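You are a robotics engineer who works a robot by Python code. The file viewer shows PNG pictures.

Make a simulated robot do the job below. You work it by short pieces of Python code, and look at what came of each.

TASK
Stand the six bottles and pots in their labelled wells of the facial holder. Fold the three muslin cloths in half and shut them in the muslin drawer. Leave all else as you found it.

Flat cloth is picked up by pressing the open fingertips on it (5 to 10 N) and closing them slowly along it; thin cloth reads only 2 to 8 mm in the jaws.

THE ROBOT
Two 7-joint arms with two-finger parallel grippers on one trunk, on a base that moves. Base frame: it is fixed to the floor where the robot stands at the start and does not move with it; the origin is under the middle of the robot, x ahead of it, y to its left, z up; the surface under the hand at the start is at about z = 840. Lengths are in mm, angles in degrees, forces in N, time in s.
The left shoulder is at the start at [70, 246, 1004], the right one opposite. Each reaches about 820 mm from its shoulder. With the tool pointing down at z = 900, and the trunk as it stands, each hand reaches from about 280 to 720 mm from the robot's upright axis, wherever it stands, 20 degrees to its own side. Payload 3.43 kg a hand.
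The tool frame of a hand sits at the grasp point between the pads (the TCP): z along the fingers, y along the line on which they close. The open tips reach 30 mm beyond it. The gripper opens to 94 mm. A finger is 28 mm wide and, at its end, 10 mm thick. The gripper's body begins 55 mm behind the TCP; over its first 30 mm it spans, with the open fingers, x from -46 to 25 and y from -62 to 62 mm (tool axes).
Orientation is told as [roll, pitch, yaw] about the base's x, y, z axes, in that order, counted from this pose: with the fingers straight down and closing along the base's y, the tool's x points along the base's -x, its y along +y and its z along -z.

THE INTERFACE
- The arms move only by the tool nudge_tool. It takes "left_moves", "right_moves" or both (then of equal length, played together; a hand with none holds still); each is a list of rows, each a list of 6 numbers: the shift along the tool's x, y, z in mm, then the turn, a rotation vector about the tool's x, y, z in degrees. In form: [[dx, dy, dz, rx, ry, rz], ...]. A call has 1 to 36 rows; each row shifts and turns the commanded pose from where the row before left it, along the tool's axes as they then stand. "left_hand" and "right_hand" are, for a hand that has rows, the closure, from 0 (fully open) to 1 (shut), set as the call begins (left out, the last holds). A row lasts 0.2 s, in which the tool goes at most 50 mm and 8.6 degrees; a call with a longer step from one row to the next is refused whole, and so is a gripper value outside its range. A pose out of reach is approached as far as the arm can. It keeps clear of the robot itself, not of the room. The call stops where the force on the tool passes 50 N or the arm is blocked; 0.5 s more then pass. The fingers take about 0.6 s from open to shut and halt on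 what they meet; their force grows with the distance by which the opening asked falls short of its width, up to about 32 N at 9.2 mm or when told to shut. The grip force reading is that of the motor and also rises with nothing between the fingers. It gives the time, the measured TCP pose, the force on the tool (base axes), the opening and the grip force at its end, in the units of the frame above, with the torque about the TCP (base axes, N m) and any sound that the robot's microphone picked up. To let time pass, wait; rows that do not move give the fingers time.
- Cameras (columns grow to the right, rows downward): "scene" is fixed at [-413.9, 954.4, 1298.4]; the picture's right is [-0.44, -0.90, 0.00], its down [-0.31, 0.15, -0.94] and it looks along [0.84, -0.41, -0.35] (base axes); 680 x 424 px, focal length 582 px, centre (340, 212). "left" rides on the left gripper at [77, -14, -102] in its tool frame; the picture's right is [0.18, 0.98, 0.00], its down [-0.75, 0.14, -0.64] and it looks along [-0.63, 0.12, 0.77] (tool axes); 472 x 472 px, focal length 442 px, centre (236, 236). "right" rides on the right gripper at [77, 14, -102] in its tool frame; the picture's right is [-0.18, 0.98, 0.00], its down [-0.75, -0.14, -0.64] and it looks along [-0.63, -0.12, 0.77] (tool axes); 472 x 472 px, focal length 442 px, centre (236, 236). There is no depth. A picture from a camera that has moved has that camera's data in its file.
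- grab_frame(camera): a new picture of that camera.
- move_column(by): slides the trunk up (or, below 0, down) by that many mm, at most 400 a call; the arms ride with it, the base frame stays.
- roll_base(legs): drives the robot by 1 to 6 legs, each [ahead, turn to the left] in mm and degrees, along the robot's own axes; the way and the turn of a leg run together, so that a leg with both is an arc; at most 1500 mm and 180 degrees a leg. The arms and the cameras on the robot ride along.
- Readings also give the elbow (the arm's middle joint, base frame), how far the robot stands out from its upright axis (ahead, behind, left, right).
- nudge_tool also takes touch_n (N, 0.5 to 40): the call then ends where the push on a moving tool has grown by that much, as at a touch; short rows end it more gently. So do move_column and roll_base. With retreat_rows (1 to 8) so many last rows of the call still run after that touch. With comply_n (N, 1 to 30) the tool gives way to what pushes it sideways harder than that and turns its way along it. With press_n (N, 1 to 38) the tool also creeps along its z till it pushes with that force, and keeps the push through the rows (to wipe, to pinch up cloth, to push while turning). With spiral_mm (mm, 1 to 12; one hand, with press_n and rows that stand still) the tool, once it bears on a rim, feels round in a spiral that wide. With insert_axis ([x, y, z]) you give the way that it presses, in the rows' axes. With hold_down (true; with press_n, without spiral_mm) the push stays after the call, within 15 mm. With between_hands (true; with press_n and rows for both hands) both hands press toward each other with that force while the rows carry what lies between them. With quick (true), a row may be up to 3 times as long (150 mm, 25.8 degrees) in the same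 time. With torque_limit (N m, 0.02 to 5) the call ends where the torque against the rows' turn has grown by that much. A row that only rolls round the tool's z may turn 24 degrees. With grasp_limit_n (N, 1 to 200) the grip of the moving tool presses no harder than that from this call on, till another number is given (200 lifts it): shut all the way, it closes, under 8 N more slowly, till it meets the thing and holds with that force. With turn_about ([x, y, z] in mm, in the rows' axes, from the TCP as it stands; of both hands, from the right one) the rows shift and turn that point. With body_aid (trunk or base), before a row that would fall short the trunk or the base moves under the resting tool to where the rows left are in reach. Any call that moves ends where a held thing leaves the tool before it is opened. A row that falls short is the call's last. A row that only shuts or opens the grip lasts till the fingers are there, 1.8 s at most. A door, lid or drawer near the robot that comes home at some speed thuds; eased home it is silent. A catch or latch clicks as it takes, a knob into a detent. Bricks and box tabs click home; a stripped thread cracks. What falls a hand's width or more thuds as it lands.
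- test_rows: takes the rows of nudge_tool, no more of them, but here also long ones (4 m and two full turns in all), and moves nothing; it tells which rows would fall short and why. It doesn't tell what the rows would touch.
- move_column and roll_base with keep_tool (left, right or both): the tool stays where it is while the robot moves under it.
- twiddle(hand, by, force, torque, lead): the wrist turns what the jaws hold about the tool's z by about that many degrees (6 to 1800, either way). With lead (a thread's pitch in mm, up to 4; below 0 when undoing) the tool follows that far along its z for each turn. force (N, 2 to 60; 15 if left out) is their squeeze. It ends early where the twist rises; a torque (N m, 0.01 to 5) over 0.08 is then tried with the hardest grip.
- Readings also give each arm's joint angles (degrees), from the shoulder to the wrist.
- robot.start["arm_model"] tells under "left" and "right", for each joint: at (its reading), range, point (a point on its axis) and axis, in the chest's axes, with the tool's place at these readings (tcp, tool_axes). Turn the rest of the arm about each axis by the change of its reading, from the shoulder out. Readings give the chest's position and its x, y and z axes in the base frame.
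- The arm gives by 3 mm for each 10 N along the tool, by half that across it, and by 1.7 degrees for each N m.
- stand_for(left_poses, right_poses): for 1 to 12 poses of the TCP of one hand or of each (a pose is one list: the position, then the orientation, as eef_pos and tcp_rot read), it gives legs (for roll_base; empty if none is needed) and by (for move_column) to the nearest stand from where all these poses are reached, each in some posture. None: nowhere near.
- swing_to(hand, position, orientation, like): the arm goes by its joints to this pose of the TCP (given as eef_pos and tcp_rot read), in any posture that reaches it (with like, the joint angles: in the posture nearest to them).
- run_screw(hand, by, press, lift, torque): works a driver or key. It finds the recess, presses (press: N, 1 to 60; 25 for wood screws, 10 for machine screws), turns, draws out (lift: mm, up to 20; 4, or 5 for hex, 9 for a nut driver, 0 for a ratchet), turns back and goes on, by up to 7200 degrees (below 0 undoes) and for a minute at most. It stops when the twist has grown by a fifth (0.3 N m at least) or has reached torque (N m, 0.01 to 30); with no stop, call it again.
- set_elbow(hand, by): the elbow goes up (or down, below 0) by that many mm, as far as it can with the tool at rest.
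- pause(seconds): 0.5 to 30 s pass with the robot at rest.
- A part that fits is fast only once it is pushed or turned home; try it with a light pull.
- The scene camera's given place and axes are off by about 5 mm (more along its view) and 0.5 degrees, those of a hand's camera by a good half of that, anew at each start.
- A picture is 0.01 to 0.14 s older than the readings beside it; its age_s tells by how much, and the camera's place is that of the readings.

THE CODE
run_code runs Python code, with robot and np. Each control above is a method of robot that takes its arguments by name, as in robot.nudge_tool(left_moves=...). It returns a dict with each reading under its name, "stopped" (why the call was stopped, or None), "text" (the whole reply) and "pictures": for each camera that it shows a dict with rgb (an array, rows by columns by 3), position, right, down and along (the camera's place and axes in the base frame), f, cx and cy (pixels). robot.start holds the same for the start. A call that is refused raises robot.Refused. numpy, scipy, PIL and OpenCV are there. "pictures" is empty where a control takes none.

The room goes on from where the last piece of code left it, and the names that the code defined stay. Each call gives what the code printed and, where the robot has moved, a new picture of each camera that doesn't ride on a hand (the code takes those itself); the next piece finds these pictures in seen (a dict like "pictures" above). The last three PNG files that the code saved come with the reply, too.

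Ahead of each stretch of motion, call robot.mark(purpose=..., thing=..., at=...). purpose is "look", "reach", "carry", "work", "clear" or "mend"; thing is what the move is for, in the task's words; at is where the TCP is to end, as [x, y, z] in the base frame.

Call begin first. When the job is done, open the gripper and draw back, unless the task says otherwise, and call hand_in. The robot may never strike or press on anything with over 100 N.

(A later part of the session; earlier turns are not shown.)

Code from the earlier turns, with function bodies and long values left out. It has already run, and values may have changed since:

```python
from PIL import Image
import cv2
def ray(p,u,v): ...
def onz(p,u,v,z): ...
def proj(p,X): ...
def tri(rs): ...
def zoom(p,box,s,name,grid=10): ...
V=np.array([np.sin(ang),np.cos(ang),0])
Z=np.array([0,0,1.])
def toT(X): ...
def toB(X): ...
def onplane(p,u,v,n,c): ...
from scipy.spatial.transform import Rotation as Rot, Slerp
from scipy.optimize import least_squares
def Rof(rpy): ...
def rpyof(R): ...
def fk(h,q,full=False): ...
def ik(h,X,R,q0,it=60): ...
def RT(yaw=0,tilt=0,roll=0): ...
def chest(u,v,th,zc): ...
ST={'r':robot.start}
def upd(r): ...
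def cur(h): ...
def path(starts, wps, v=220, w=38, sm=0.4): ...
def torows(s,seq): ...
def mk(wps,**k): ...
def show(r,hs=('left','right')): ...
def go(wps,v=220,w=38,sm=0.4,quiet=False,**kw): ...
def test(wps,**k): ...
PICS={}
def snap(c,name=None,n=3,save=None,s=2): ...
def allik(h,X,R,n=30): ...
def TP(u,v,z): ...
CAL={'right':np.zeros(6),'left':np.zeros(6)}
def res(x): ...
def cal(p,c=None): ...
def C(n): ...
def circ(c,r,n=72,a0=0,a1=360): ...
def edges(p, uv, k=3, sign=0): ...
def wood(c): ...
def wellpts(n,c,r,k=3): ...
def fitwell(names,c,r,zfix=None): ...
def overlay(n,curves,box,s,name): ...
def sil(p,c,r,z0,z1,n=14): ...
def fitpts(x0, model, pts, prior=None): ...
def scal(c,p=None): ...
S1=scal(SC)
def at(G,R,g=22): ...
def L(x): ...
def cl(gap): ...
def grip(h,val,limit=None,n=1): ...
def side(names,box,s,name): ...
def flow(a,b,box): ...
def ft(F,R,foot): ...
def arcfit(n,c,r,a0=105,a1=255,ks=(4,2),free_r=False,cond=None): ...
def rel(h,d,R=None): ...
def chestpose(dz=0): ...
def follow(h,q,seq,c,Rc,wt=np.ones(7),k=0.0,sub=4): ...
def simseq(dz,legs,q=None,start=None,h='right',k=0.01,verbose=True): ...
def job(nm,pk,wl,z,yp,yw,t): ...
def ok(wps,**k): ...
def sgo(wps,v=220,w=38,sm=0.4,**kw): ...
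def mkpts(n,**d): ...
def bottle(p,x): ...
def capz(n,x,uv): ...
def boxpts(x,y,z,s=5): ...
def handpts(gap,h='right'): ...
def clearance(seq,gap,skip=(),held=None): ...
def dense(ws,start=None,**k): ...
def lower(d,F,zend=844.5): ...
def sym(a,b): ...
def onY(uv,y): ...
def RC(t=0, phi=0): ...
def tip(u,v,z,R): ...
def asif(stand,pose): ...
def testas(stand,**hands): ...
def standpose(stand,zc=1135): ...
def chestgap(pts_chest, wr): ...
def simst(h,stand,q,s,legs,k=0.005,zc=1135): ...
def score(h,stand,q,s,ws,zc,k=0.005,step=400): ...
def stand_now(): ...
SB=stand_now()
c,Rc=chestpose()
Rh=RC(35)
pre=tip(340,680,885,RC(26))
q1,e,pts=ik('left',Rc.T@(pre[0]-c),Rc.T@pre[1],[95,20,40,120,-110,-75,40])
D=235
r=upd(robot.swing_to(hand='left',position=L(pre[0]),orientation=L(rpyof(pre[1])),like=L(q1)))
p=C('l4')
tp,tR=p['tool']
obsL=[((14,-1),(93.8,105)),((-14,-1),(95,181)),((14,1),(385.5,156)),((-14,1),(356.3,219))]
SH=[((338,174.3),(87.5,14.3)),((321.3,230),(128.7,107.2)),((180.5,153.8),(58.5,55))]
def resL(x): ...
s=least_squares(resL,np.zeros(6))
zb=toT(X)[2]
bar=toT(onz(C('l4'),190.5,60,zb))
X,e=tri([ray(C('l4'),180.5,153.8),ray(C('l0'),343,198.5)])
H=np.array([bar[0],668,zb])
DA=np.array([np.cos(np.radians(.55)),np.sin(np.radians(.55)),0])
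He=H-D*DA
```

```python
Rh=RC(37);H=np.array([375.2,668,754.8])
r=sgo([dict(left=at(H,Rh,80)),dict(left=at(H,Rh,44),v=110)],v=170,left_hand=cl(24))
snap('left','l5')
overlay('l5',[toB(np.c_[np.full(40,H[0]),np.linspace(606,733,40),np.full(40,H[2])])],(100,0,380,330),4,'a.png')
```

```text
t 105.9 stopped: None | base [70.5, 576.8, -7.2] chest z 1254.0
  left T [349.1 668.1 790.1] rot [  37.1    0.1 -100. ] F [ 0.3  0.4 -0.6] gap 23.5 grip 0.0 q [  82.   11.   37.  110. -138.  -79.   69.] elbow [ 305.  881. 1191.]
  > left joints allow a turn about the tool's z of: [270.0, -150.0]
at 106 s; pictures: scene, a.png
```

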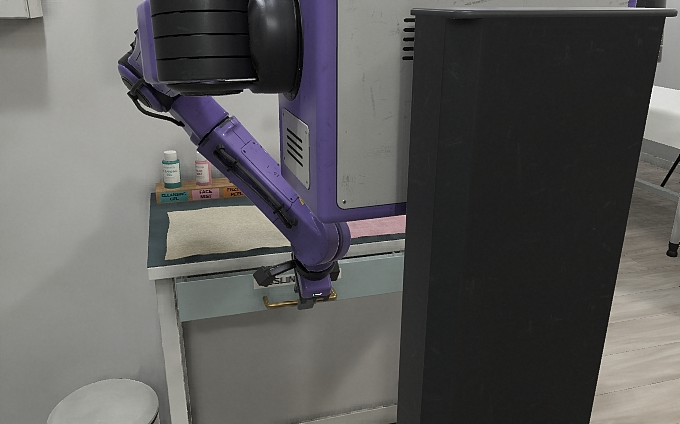

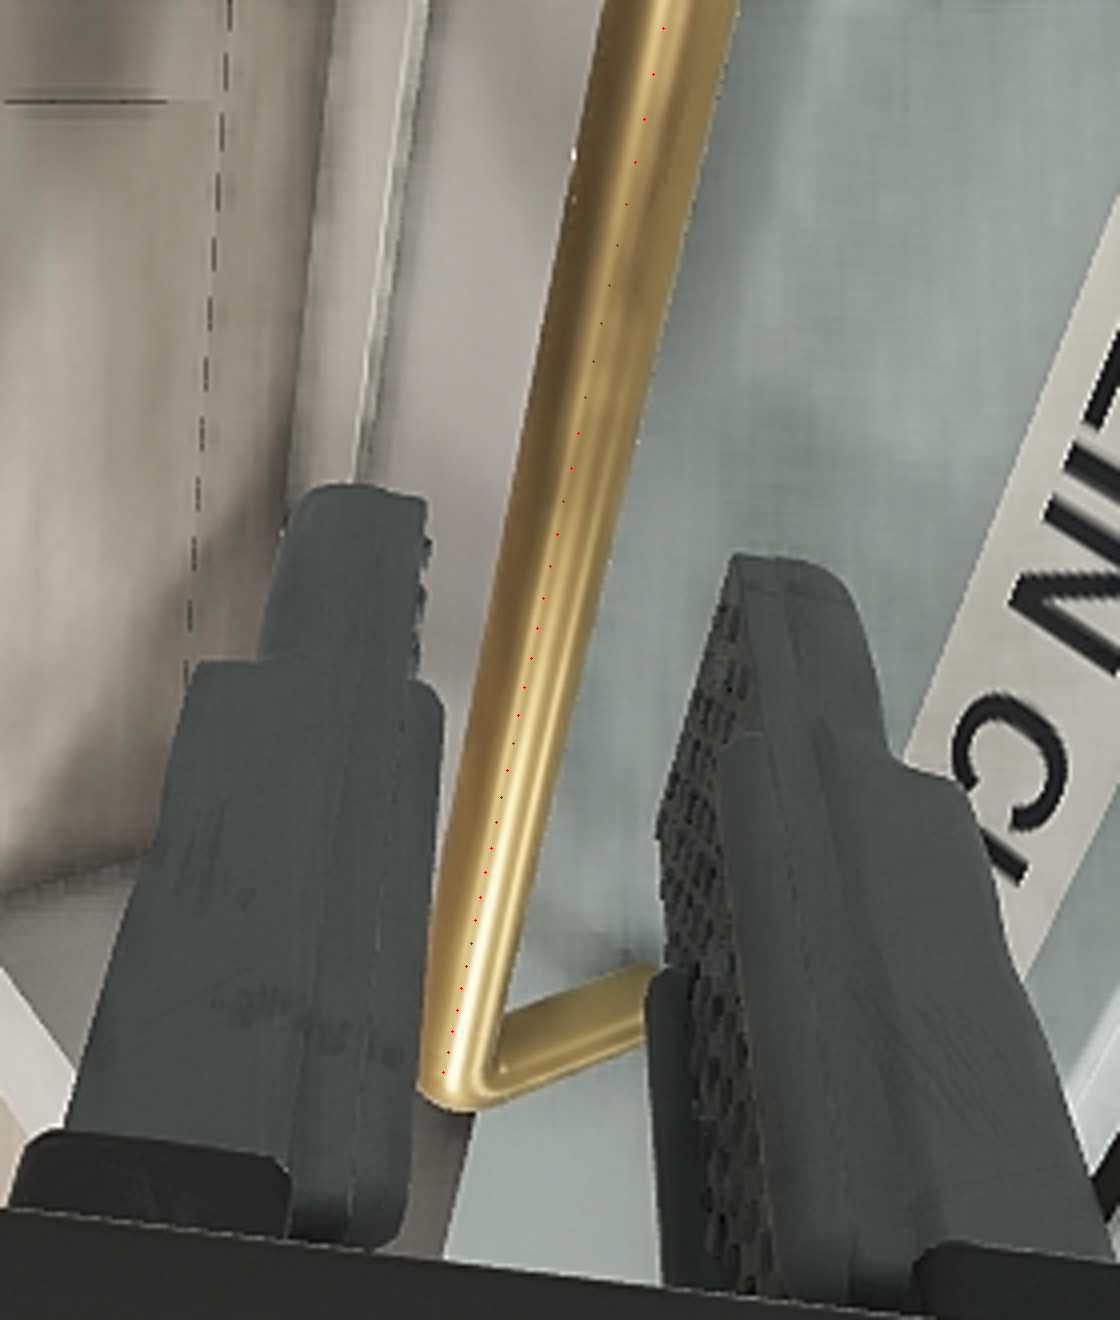

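```python
r=go([dict(left=at(H+[0.3,0,0.3],Rh,17),v=25)],sm=0.2,touch_n=6)
assert r['stopped'] is None
r=grip('left',1.0);snap('left','l6',save='a.png')
assert r['left_finger_gap']>4
pg=toT(cur('left')[0])
robot.mark(purpose='work',thing='muslin drawer',at=L(toB(pg-D*DA)))
r=sgo([dict(left=rel('left',-12*DA),v=40),dict(left=rel('left',-175*DA),v=110)],comply_n=8)
print(toT(cur('left')[0])-pg);snap('left','l7',save='b.png')
```

```text
t 107.8 stopped: None | base [70.5, 576.8, -7.2] chest z 1254.0
  left T [365.7 668.4 768.5] rot [ 37.    0.  -99.9] F [ 0.4  0.4 -0.1] gap 23.5 grip 0.1 q [  80.    9.   36.  104. -140.  -75.   67.] elbow [ 304.  873. 1181.]
  > left joints allow a turn about the tool's z of: [270.0, -150.0]
t 108.3 stopped: None | base [70.5, 576.8, -7.2] chest z 1254.0
  left T [365.8 668.1 768.4] rot [ 36.9  -0.3 -99.8] F [1.2 1.6 0.4] gap 9.6 grip 32.1 q [  80.   10.   36.  104. -141.  -74.   67.] elbow [ 304.  874. 1181.]
  > left joints allow a turn about the tool's z of: [270.0, -150.0]
t 111.0 stopped: None | base [70.5, 576.8, -7.2] chest z 1254.1
  left T [195.3 667.  768.7] rot [ 37.7  -0.2 -99.7] F [10.7  1.   1.5] gap 9.6 grip 32.3 q [  64.    8.   34.  118. -138. -110.   90.] elbow [ 273.  866. 1105.]
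  > left joints allow a turn about the tool's z of: [100.0, -110.0]
[-170.54573064   -1.09715977    0.3       ]
at 111 s; pictures: scene, a.png, b.png
```

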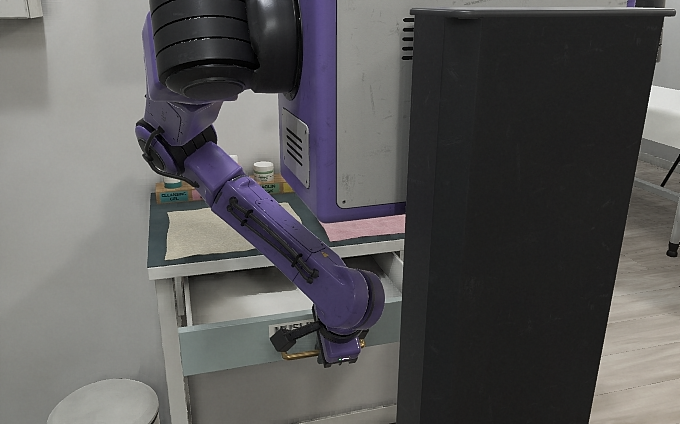

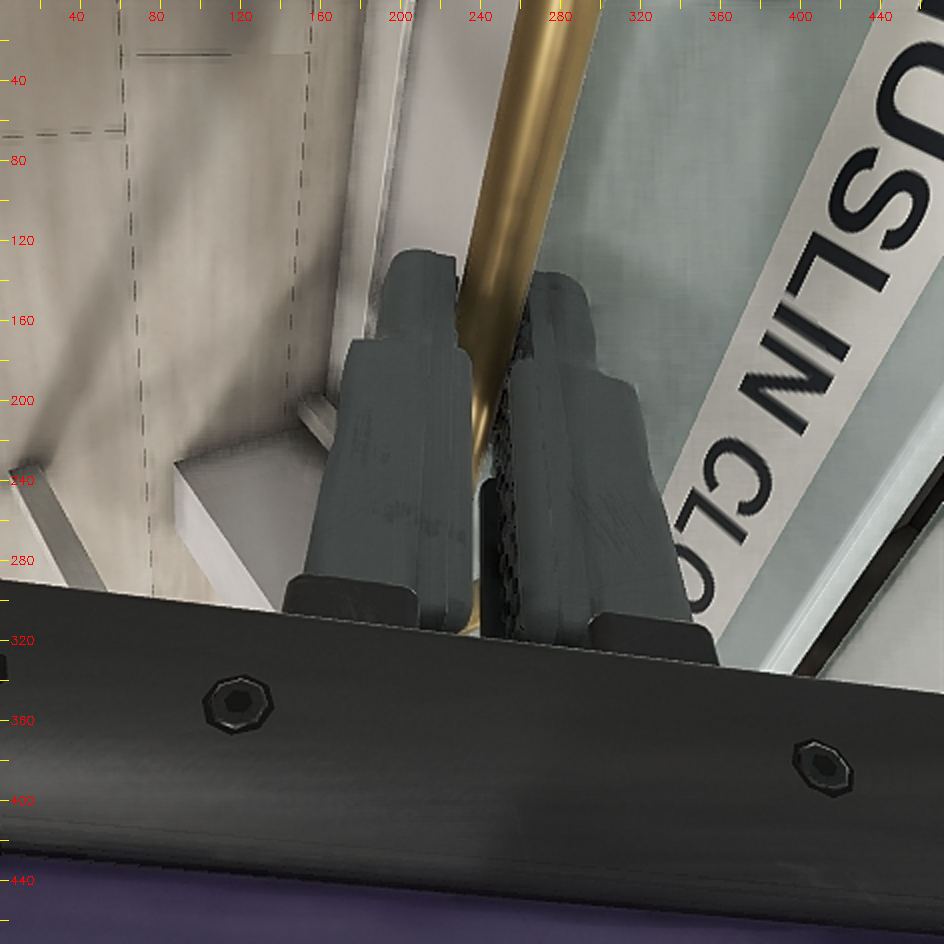

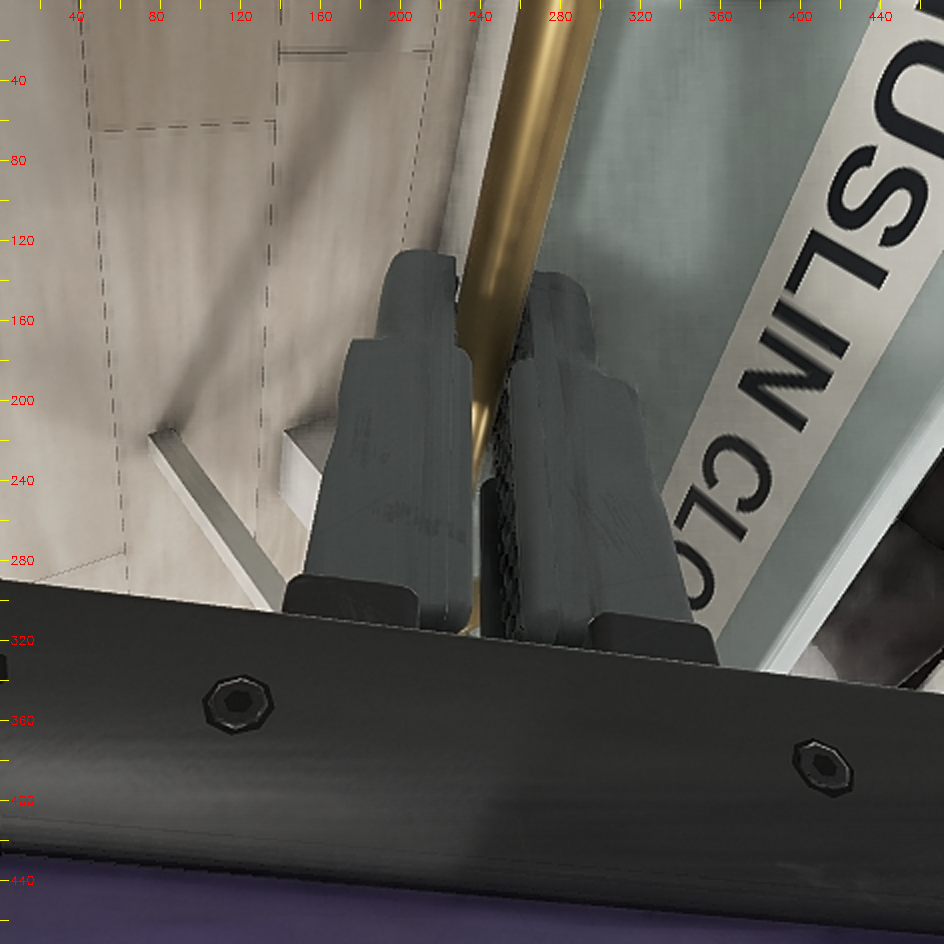

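```python
r=sgo([dict(left=rel('left',-65*DA),v=25)],sm=0.2,touch_n=12)
print(toT(cur('left')[0])-pg);p=snap('scene','s3');zoom(p,(140,230,420,424),5,'a.png')
```

```text
t 114.3 stopped: None | base [70.5, 576.8, -7.2] chest z 1254.0
  left T [129.7 666.6 768.8] rot [ 37.7  -0.2 -99.8] F [11.  -1.4 -0.6] gap 9.6 grip 32.1 q [  54.    8.   33.  118. -136. -124.   98.] elbow [ 243.  864. 1063.]
  > left joints allow a turn about the tool's z of: [100.0, -100.0]
[-236.09127231   -1.48699029    0.4       ]
at 114 s; pictures: scene, a.png
```

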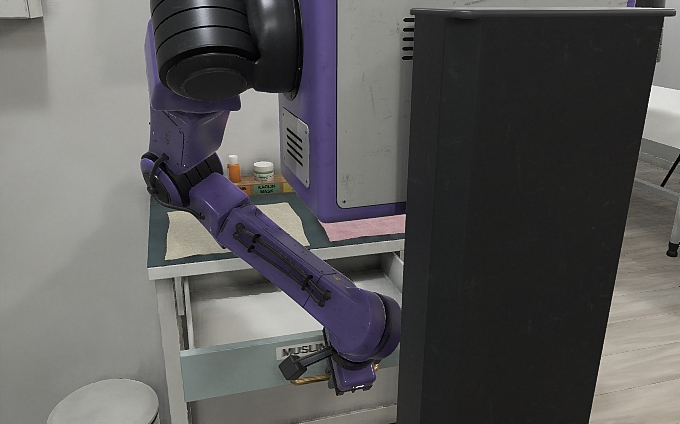

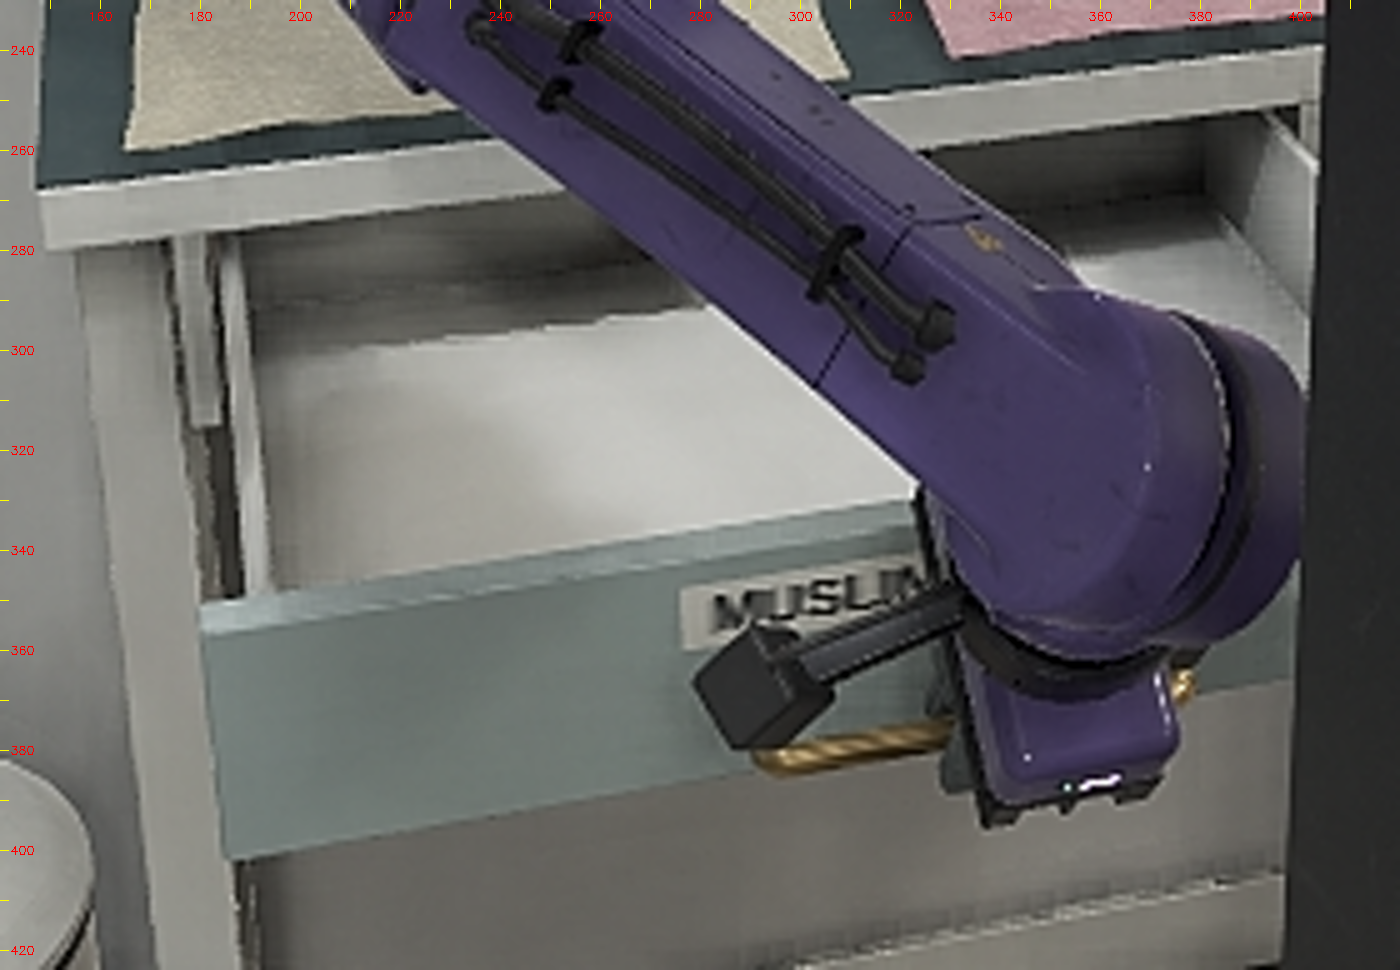

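```python
robot.mark(purpose='clear',thing='muslin drawer',at=L(cur('left')[0]))
r=grip('left',cl(24));pl,Rl=cur('left')
def RCy(t=0,yaw=0): return Rot.from_rotvec(np.radians(yaw)*Z).as_matrix()@RC(t)
offl=(pl-30*Rl[:,2],Rl);print(toT(offl[0]+30*Rl[:,2]))
wp=[dict(left=offl,v=80),dict(left=tip(138,700,826,RC(38)),v=130),dict(left=tip(200,705,836,RC(35)),v=150),dict(left=tip(330,705,868,RC(26))),dict(left=tip(420,780,935,RC(14))),dict(left=tip(560,880,1026,RC()),right=tip(560,662,1026,RC()))]
sq=path({'left':cur('left')},[{k:v for k,v in w_.items() if k!='right'} for w_ in wp],v=200)['left']
Hp=handpts(24,'left')
def boxd(X,lo,hi):
    dd=np.maximum(np.array(lo)-X,X-np.array(hi));return np.where(dd.max(1)>0,np.linalg.norm(np.maximum(dd,0),axis=1),dd.max(1)).min()
FACE=407-236
print([(round(boxd(toT(p_+Hp@R_.T),(FACE,446,729),(FACE+18,891,809))),round(boxd(toT(p_+Hp@R_.T),(416,-20,816),(856,942,841)))) for p_,R_ in sq])
print(ok(wp,v=200))
```

```text
t 115.5 stopped: None | base [70.4, 576.8, -7.2] chest z 1254.0
  left T [129.6 666.7 768.7] rot [ 37.7  -0.3 -99.7] F [ 1.   0.4 -0.4] gap 23.8 grip 0.1 q [  54.    8.   33.  118. -136. -124.   98.] elbow [ 244.  863. 1064.]
  > left joints allow a turn about the tool's z of: [100.0, -100.0]
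[129.59330011 666.7178013  768.7       ]
[(7, 255), (14, 261), (20, 266), (19, 264), (23, 260), (26, 244), (15, 218), (17, 186), (39, 151), (73, 116), (109, 85), (143, 68), (175, 70), (208, 80), (241, 92), (274, 109), (308, 128), (341, 147), (375, 166), (400, 180), (409, 185)]
True
at 115 s; pictures: scene
```

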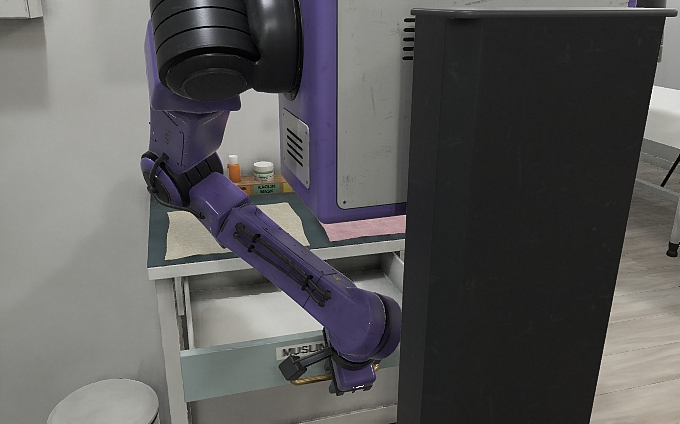

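```python
robot.mark(purpose='reach',thing='cream muslin cloth',at=L(TP(560,880,871)))
r=go(wp,v=200)
snap('left','l8',save='a.png');snap('right','r37',save='b.png');p=snap('scene','s4',n=5);zoom(p,(140,180,420,424),5,'c.png')
```

```text
t 120.1 stopped: None | base [70.5, 576.8, -7.2] chest z 1255.1
  left T [ 559.6  877.4 1052.6] rot [-9.000e-01 -1.000e-01 -1.004e+02] F [-0.3  0.2 -0.1] gap 23.8 grip 0.1 q [112.  34.  50.  72. -38. -86. -41.] elbow [ 258.  986. 1334.]
  right T [ 560.3  661.6 1055.6] rot [-1.000e-01 -1.000e-01 -1.001e+02] F [ 0.6  0.  -0.1] gap 56.2 grip 0.1 q [ 86.  -7.  97.  42.  45. 112. -75.] elbow [ 329.  418. 1239.]
  > left joints allow a turn about the tool's z of: [140.0, -260.0]
  > right joints allow a turn about the tool's z of: [270.0, -100.0]
at 120 s; pictures: scene, a.png, b.png, c.png
```

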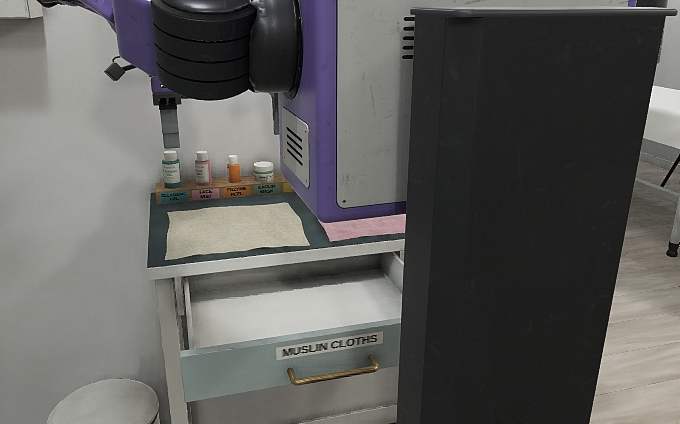

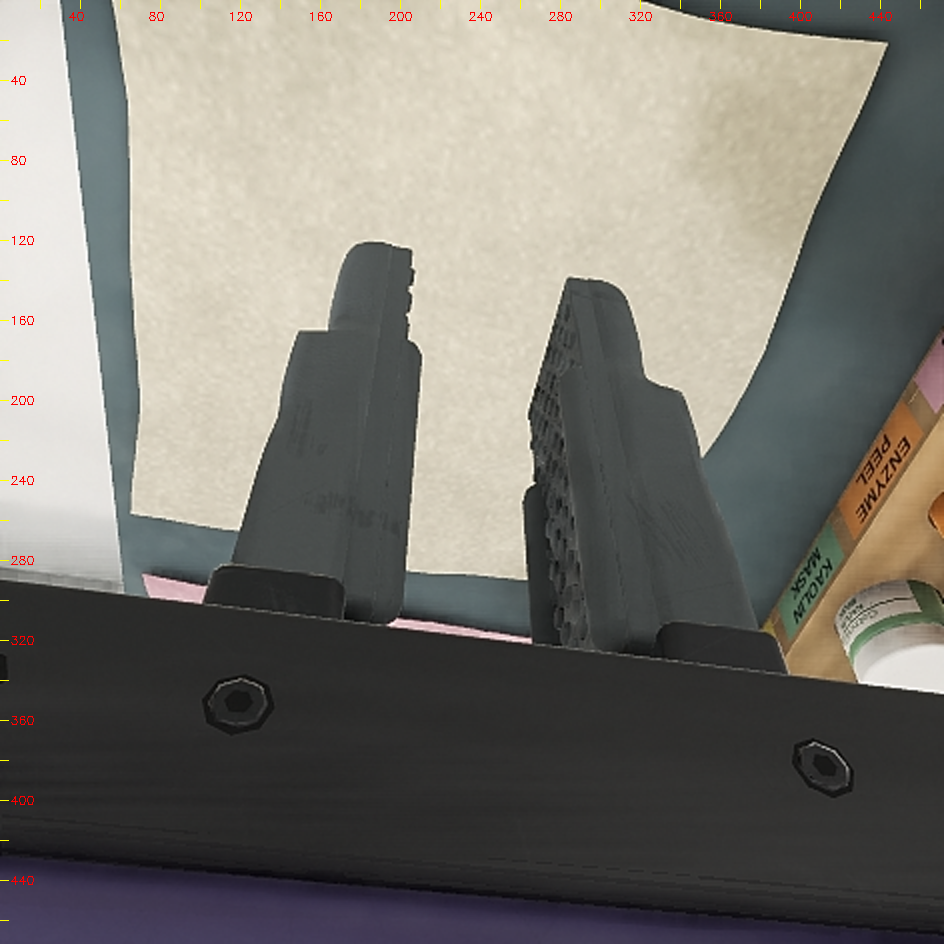

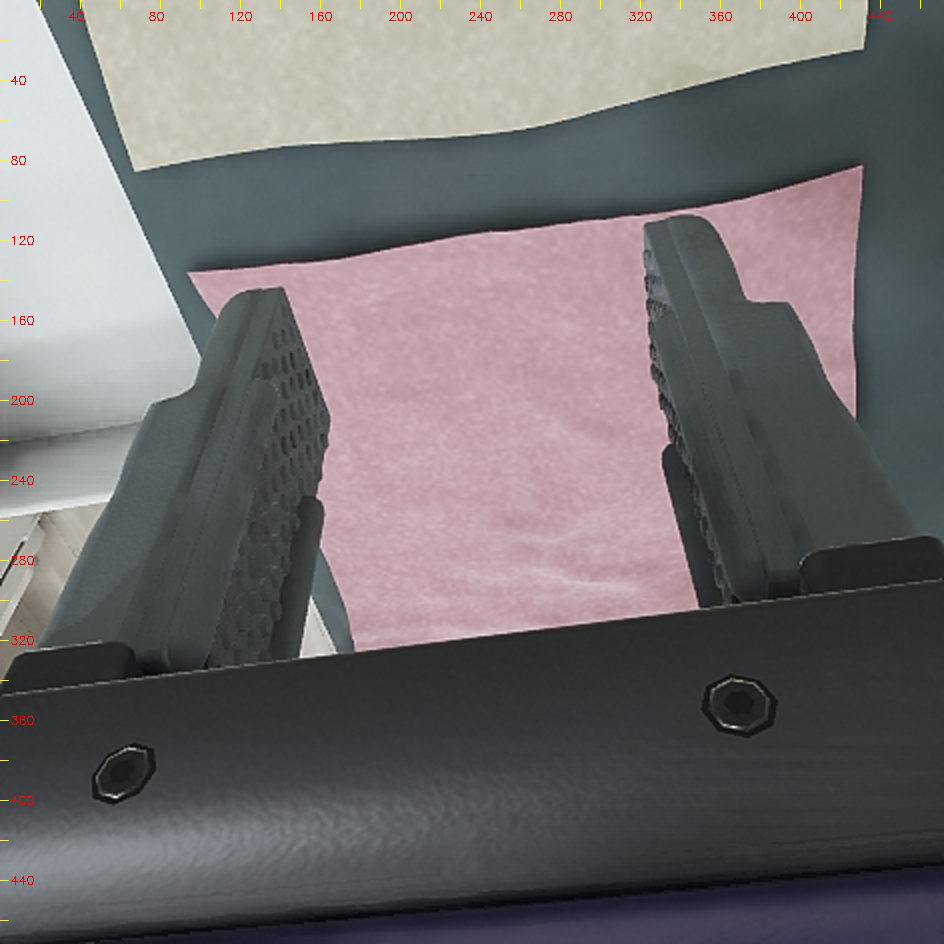

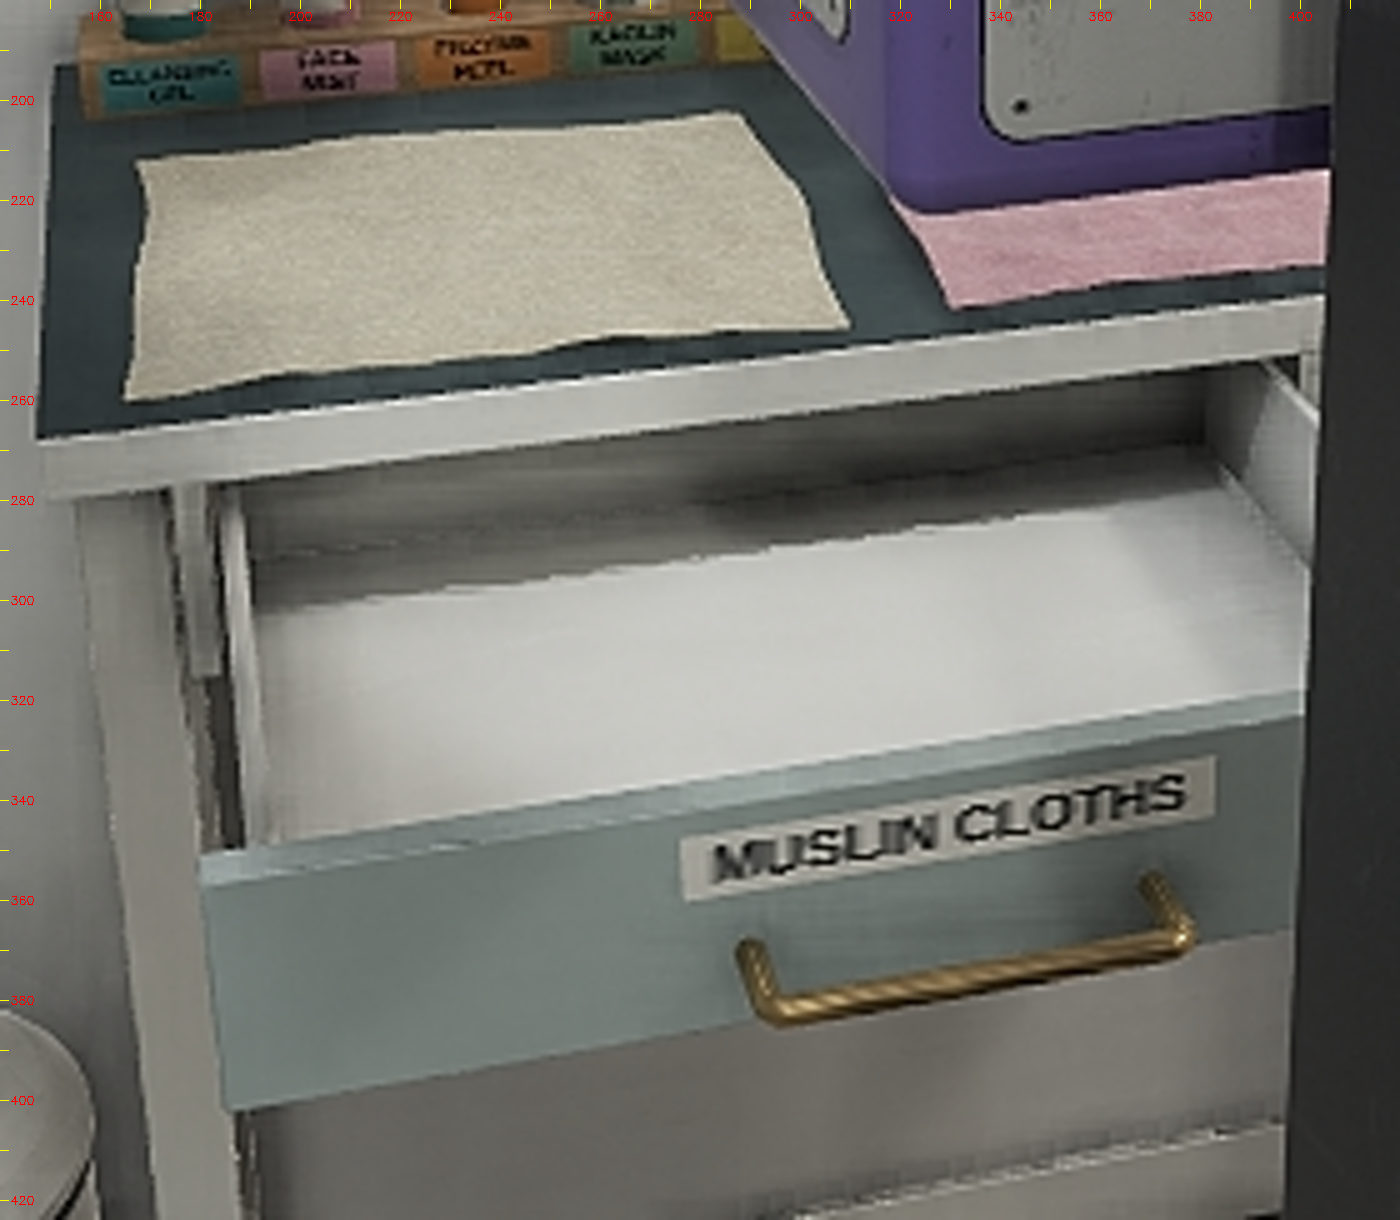

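```python
def ortho(p,box,z,s=2):
    u0,u1,v0,v1=box;vv,uu=np.meshgrid(np.arange(v1,v0,-1/s),np.arange(u1,u0,-1/s))
    X=toB(np.stack([uu,vv,np.full_like(uu,z)],-1));q=proj(p,X)
    im=cv2.remap(np.ascontiguousarray(p['rgb']),(q[...,0]-.5).astype(np.float32),(q[...,1]-.5).astype(np.float32),cv2.INTER_CUBIC)
    for v in range(int(np.ceil(v0/20))*20,v1,20):
        x=int((v1-v)*s);cv2.line(im,(x,0),(x,8),(255,255,0),1)
        if v%40==0: cv2.putText(im,str(v),(x-12,20),0,0.4,(255,0,0),1)
    for u in range(int(np.ceil(u0/20))*20,u1,20):
        y=int((u1-u)*s);cv2.line(im,(0,y),(8,y),(255,255,0),1);cv2.putText(im,str(u),(10,y+4),0,0.4,(255,0,0),1)
    return im
Image.fromarray(np.hstack([ortho(C('l8'),(410,720,600,930),842),ortho(C('r37'),(410,720,300,680),842)])).save('a.png')
for n,uv in[('l8',(443.5,21.5)),('l8',(65.5,256.5)),('r37',(67,86)),('r37',(432,24.5)),('r37',(93.5,136)),('r37',(431.5,82.5))]: print(n,toT(onz(C(n),*uv,842.5)).round(1))
zoom(PICS['r37'],(0,170,130,290),7,'b.png')
def linefit(views,x0):
    # line along the drawer's axis at (v,z)
    def f(x):
        o=[]
        for p,pts in views:
            a,b_=proj(p,toB([[300,x[0]-1.1,x[1]],[420,x[0],x[1]]]));d=(b_-a)/np.linalg.norm(b_-a)
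            o+=[d[0]*(q[1]-a[1])-d[1]*(q[0]-a[0]) for q in pts]
        return o
    s=least_squares(f,x0);return s.x.round(1),np.round(s.fun,1)
print('floor/right wall',linefit([(S1,[(384,273),(402,294)]),(C('r37'),[(2,221.5),(68,210.5)])],[470,740]))
print('left wall top',[toT(onz(S1,*uv,805)).round() for uv in[(188.5,283),(194,348)]],'right wall top',[toT(onz(S1,*uv,805)).round() for uv in[(391.5,253),(402,265)]])
print('front inner top',[toT(onz(S1,*uv,808)).round() for uv in[(181,351),(400,317.5)]],'outer',[toT(onz(S1,*uv,808)).round() for uv in[(181,357),(400,323)]],'back',[toT(onz(S1,*uv,740)).round() for uv in[(192,292),(380,268.5)]])
```

```text
l8 [688.6 904.  842.5]
l8 [431.1 643.4 842.5]
r37 [431.7 641.  842.5]
r37 [686.2 635.5 842.5]
r37 [435.1 600.1 842.5]
r37 [689.5 595.5 842.5]
floor/right wall (array([491.3, 772.7]), array([-0.4,  0.4,  0.1, -0.1]))
left wall top [array([409., 871., 805.]), array([195., 871., 805.])] right wall top [array([436., 470., 805.]), array([378., 470., 805.])]
front inner top [array([187., 889., 808.]), array([191., 547., 808.])] outer [array([172., 890., 808.]), array([175., 553., 808.])] back [array([497., 866., 740.]), array([500., 470., 740.])]
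at 120 s; pictures: a.png, b.png
```

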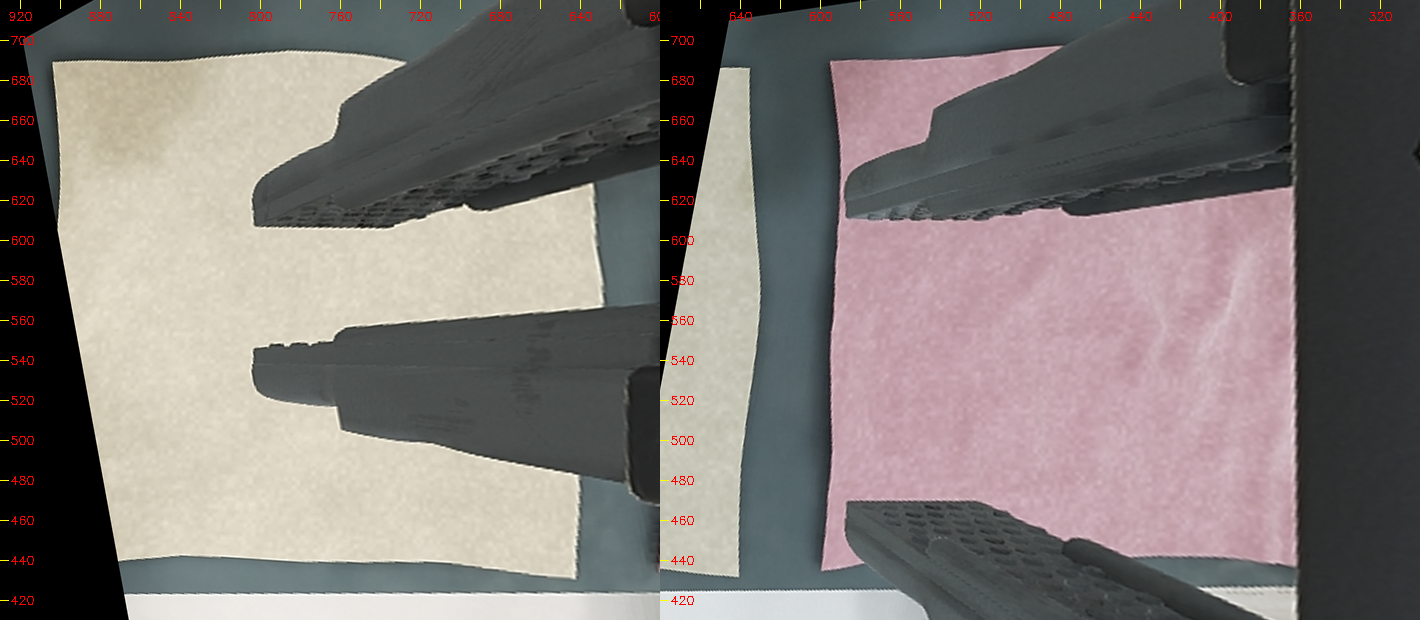

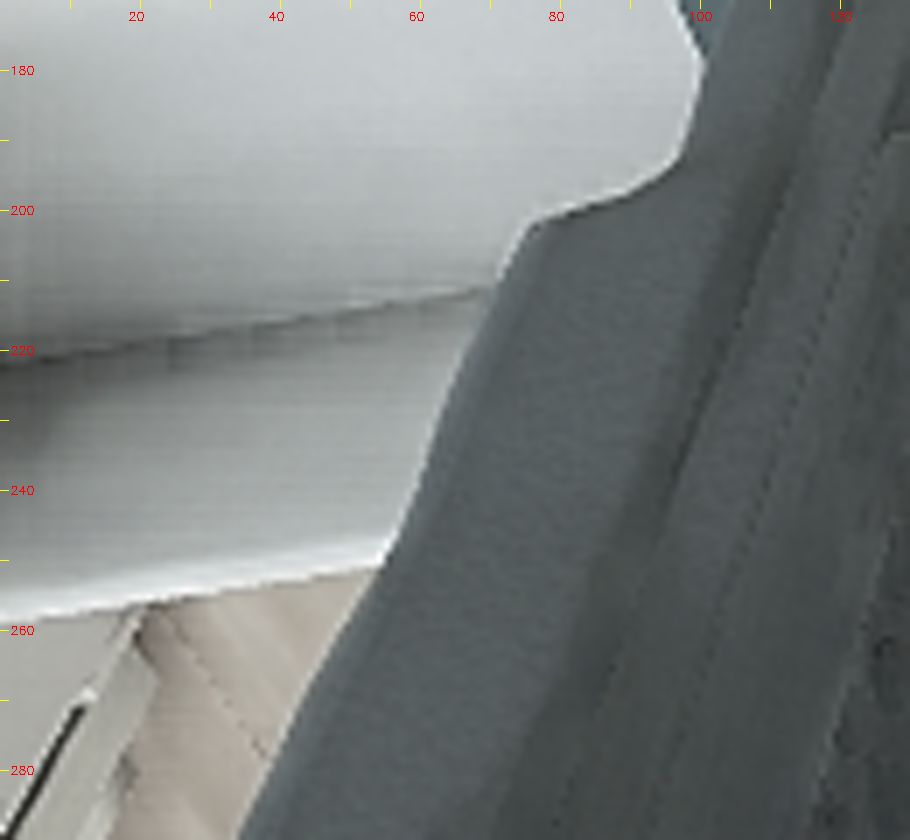

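```python
print('floor z',toT(onplane(C('r37'),35,216,V,470)).round(1),'wall top',toT(onplane(C('r37'),25,251,V,470)).round(1))
r=upd(robot.move_column(by=-115));show(r)
PIN=dict(left=(561.8,881),right=(560.8,657))
wp=[{h:tip(*PIN[h],862,RC()) for h in PIN},dict({h:tip(*PIN[h],847.5,RC()) for h in PIN},v=50)]
r=sgo(wp,v=120,left_hand=cl(60),right_hand=cl(60))
snap('left','l9',save='a.png');snap('right','r38',save='b.png')
```

```text
floor z [281.8 470.  741.5] wall top [294.6 470.  805.8]
t 122.1 stopped: None | base [70.5, 576.8, -7.2] chest z 1138.5
  left T [560.  877.2 937.8] rot [-8.000e-01 -1.000e-01 -1.004e+02] F [ 0.3 -0.1  0.3] gap 23.8 grip 0.1 q [113.  34.  50.  72. -37. -86. -41.] elbow [ 258.  986. 1218.]
  right T [560.4 662.2 941.8] rot [   0.1    0.  -100. ] F [0.2 0.7 0. ] gap 56.2 grip 0.1 q [ 86.  -8.  97.  42.  45. 113. -76.] elbow [ 329.  419. 1123.]
t 123.7 stopped: None | base [70.5, 576.8, -7.2] chest z 1138.6
  left T [561.8 881.1 877. ] rot [ 2.000e-01  1.000e-01 -1.004e+02] F [0.6 1.1 0.9] gap 59.8 grip 0.1 q [107.  33.  48.  71. -43. -77. -44.] elbow [ 267.  983. 1194.]
  right T [560.3 656.9 876.6] rot [   0.    -0.1 -100. ] F [0.1 0.5 0.3] gap 60.2 grip 0.1 q [ 80.  -7.  96.  41.  44. 105. -73.] elbow [ 326.  418. 1090.]
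  > left joints allow a turn about the tool's z of: [140.0, -260.0]
  > right joints allow a turn about the tool's z of: [260.0, -100.0]
at 124 s; pictures: scene, a.png, b.png
```

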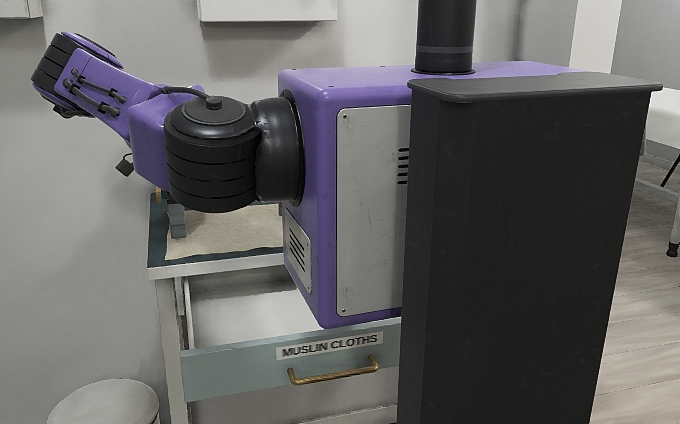

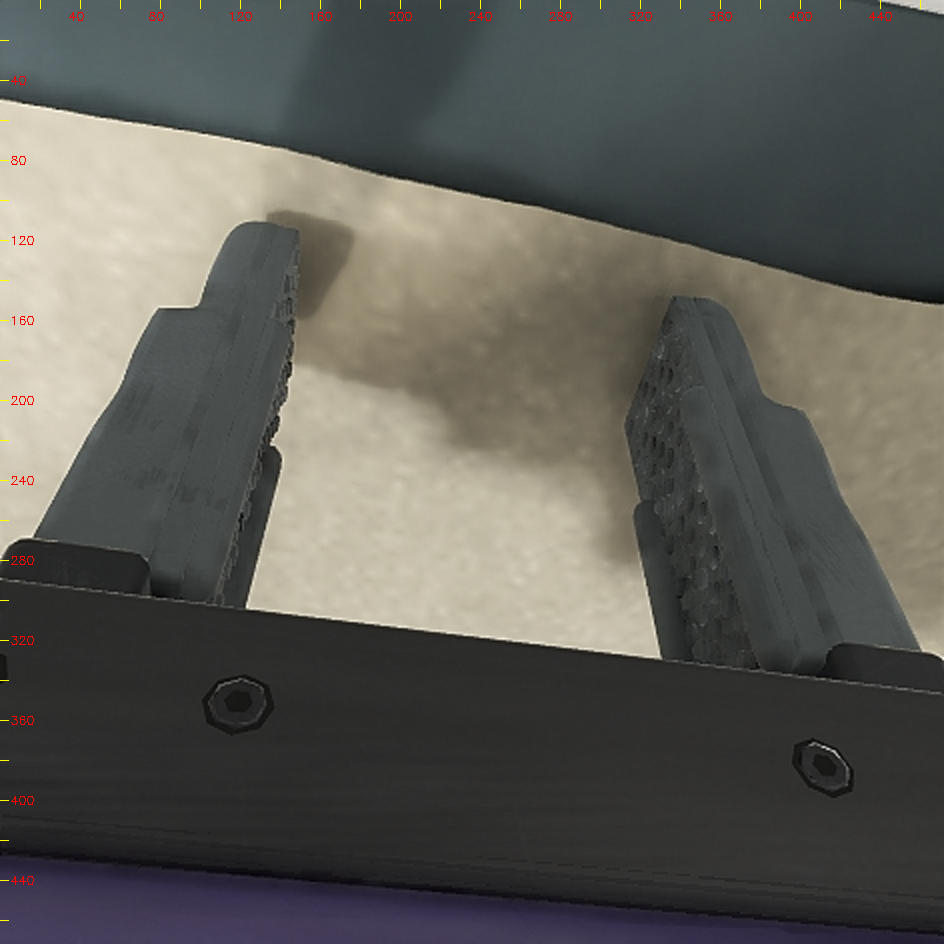

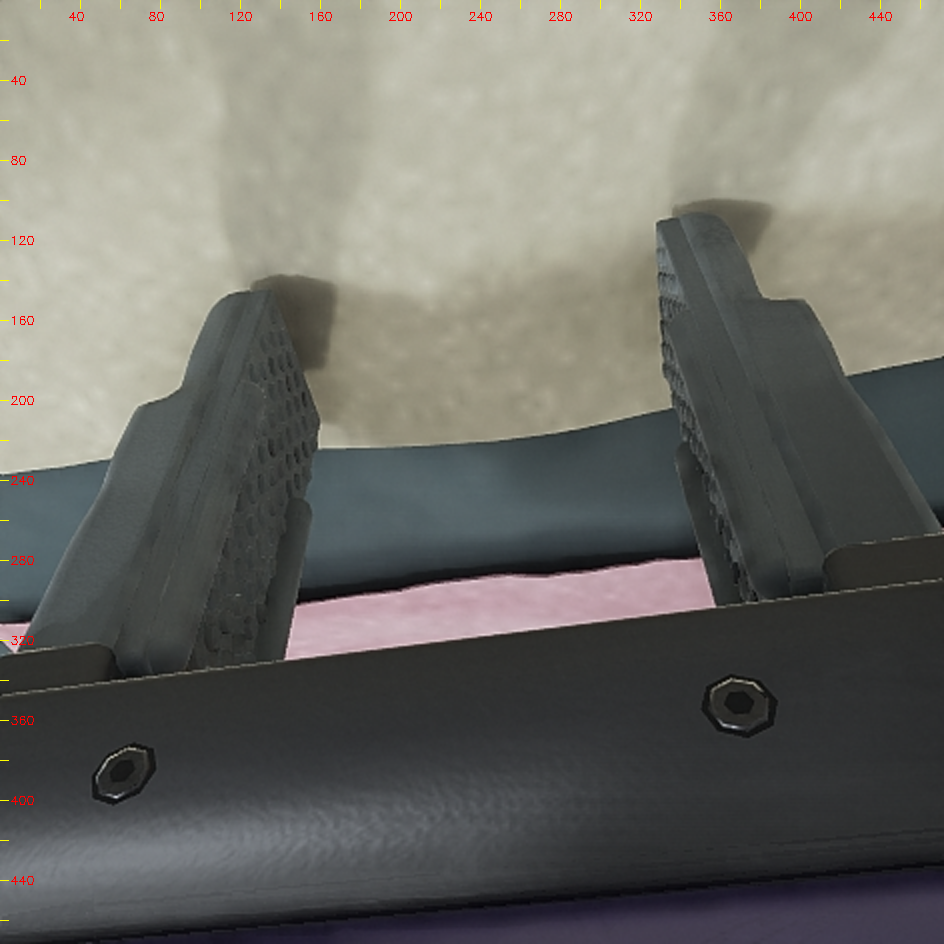

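```python
robot.mark(purpose='work',thing='cream muslin cloth',at=L(TP(561,881,871)))
Z6=[[0]*6]
r=upd(robot.nudge_tool(left_moves=Z6*5,right_moves=Z6*5,press_n=7));show(r)
```

```text
t 125.0 stopped: None | base [70.5, 576.8, -7.2] chest z 1138.9
  left T [561.6 880.9 870.8] rot [   0.2    0.2 -100.4] F [1.3 2.  9.5] gap 59.5 grip 0.0 q [106.  33.  48.  70. -43. -77. -45.] elbow [ 269.  980. 1190.]
  right T [560.  656.9 870.7] rot [   0.1    0.  -100. ] F [3.3 1.5 7.6] gap 60.0 grip 0.0 q [ 79.  -8.  96.  39.  44. 104. -73.] elbow [ 324.  420. 1088.]
  > left joints allow a turn about the tool's z of: [140.0, -260.0]
  > right joints allow a turn about the tool's z of: [260.0, -100.0]
at 125 s; pictures: scene
```

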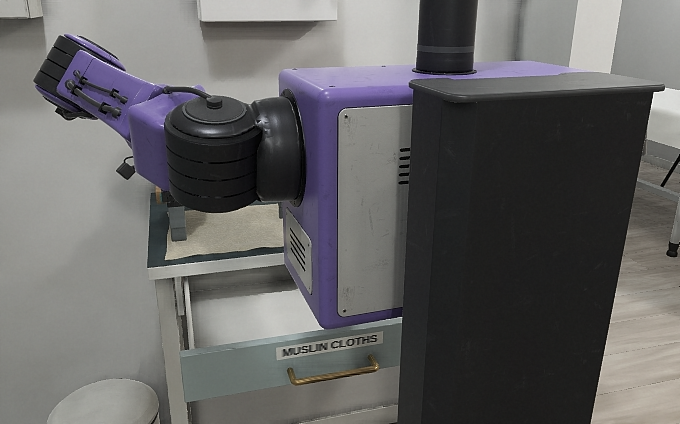

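```python
r=upd(robot.nudge_tool(left_moves=Z6*6,right_moves=Z6*6,press_n=7,left_hand=1.0,right_hand=1.0,grasp_limit_n=22));show(r)
snap('left','l10',save='a.png');snap('right','r39',save='b.png');p=snap('scene','s5');zoom(p,(140,180,320,290),7,'c.png')
```

```text
t 128.4 stopped: None | base [70.5, 576.8, -7.2] chest z 1138.7
  left T [561.  880.7 870.8] rot [  0.5   0.2 -99.9] F [1.8 0.4 6.5] gap 2.2 grip 19.5 q [106.  33.  48.  71. -43. -76. -44.] elbow [ 269.  981. 1191.]
  right T [558.5 656.8 870.6] rot [ 0.000e+00 -1.000e-01 -1.001e+02] F [-1.9  0.8  8. ] gap 2.2 grip 19.5 q [ 79.  -8.  96.  40.  44. 105. -73.] elbow [ 324.  420. 1087.]
  > left joints allow a turn about the tool's z of: [140.0, -260.0]
  > right joints allow a turn about the tool's z of: [260.0, -100.0]
at 128 s; pictures: scene, a.png, b.png, c.png
```

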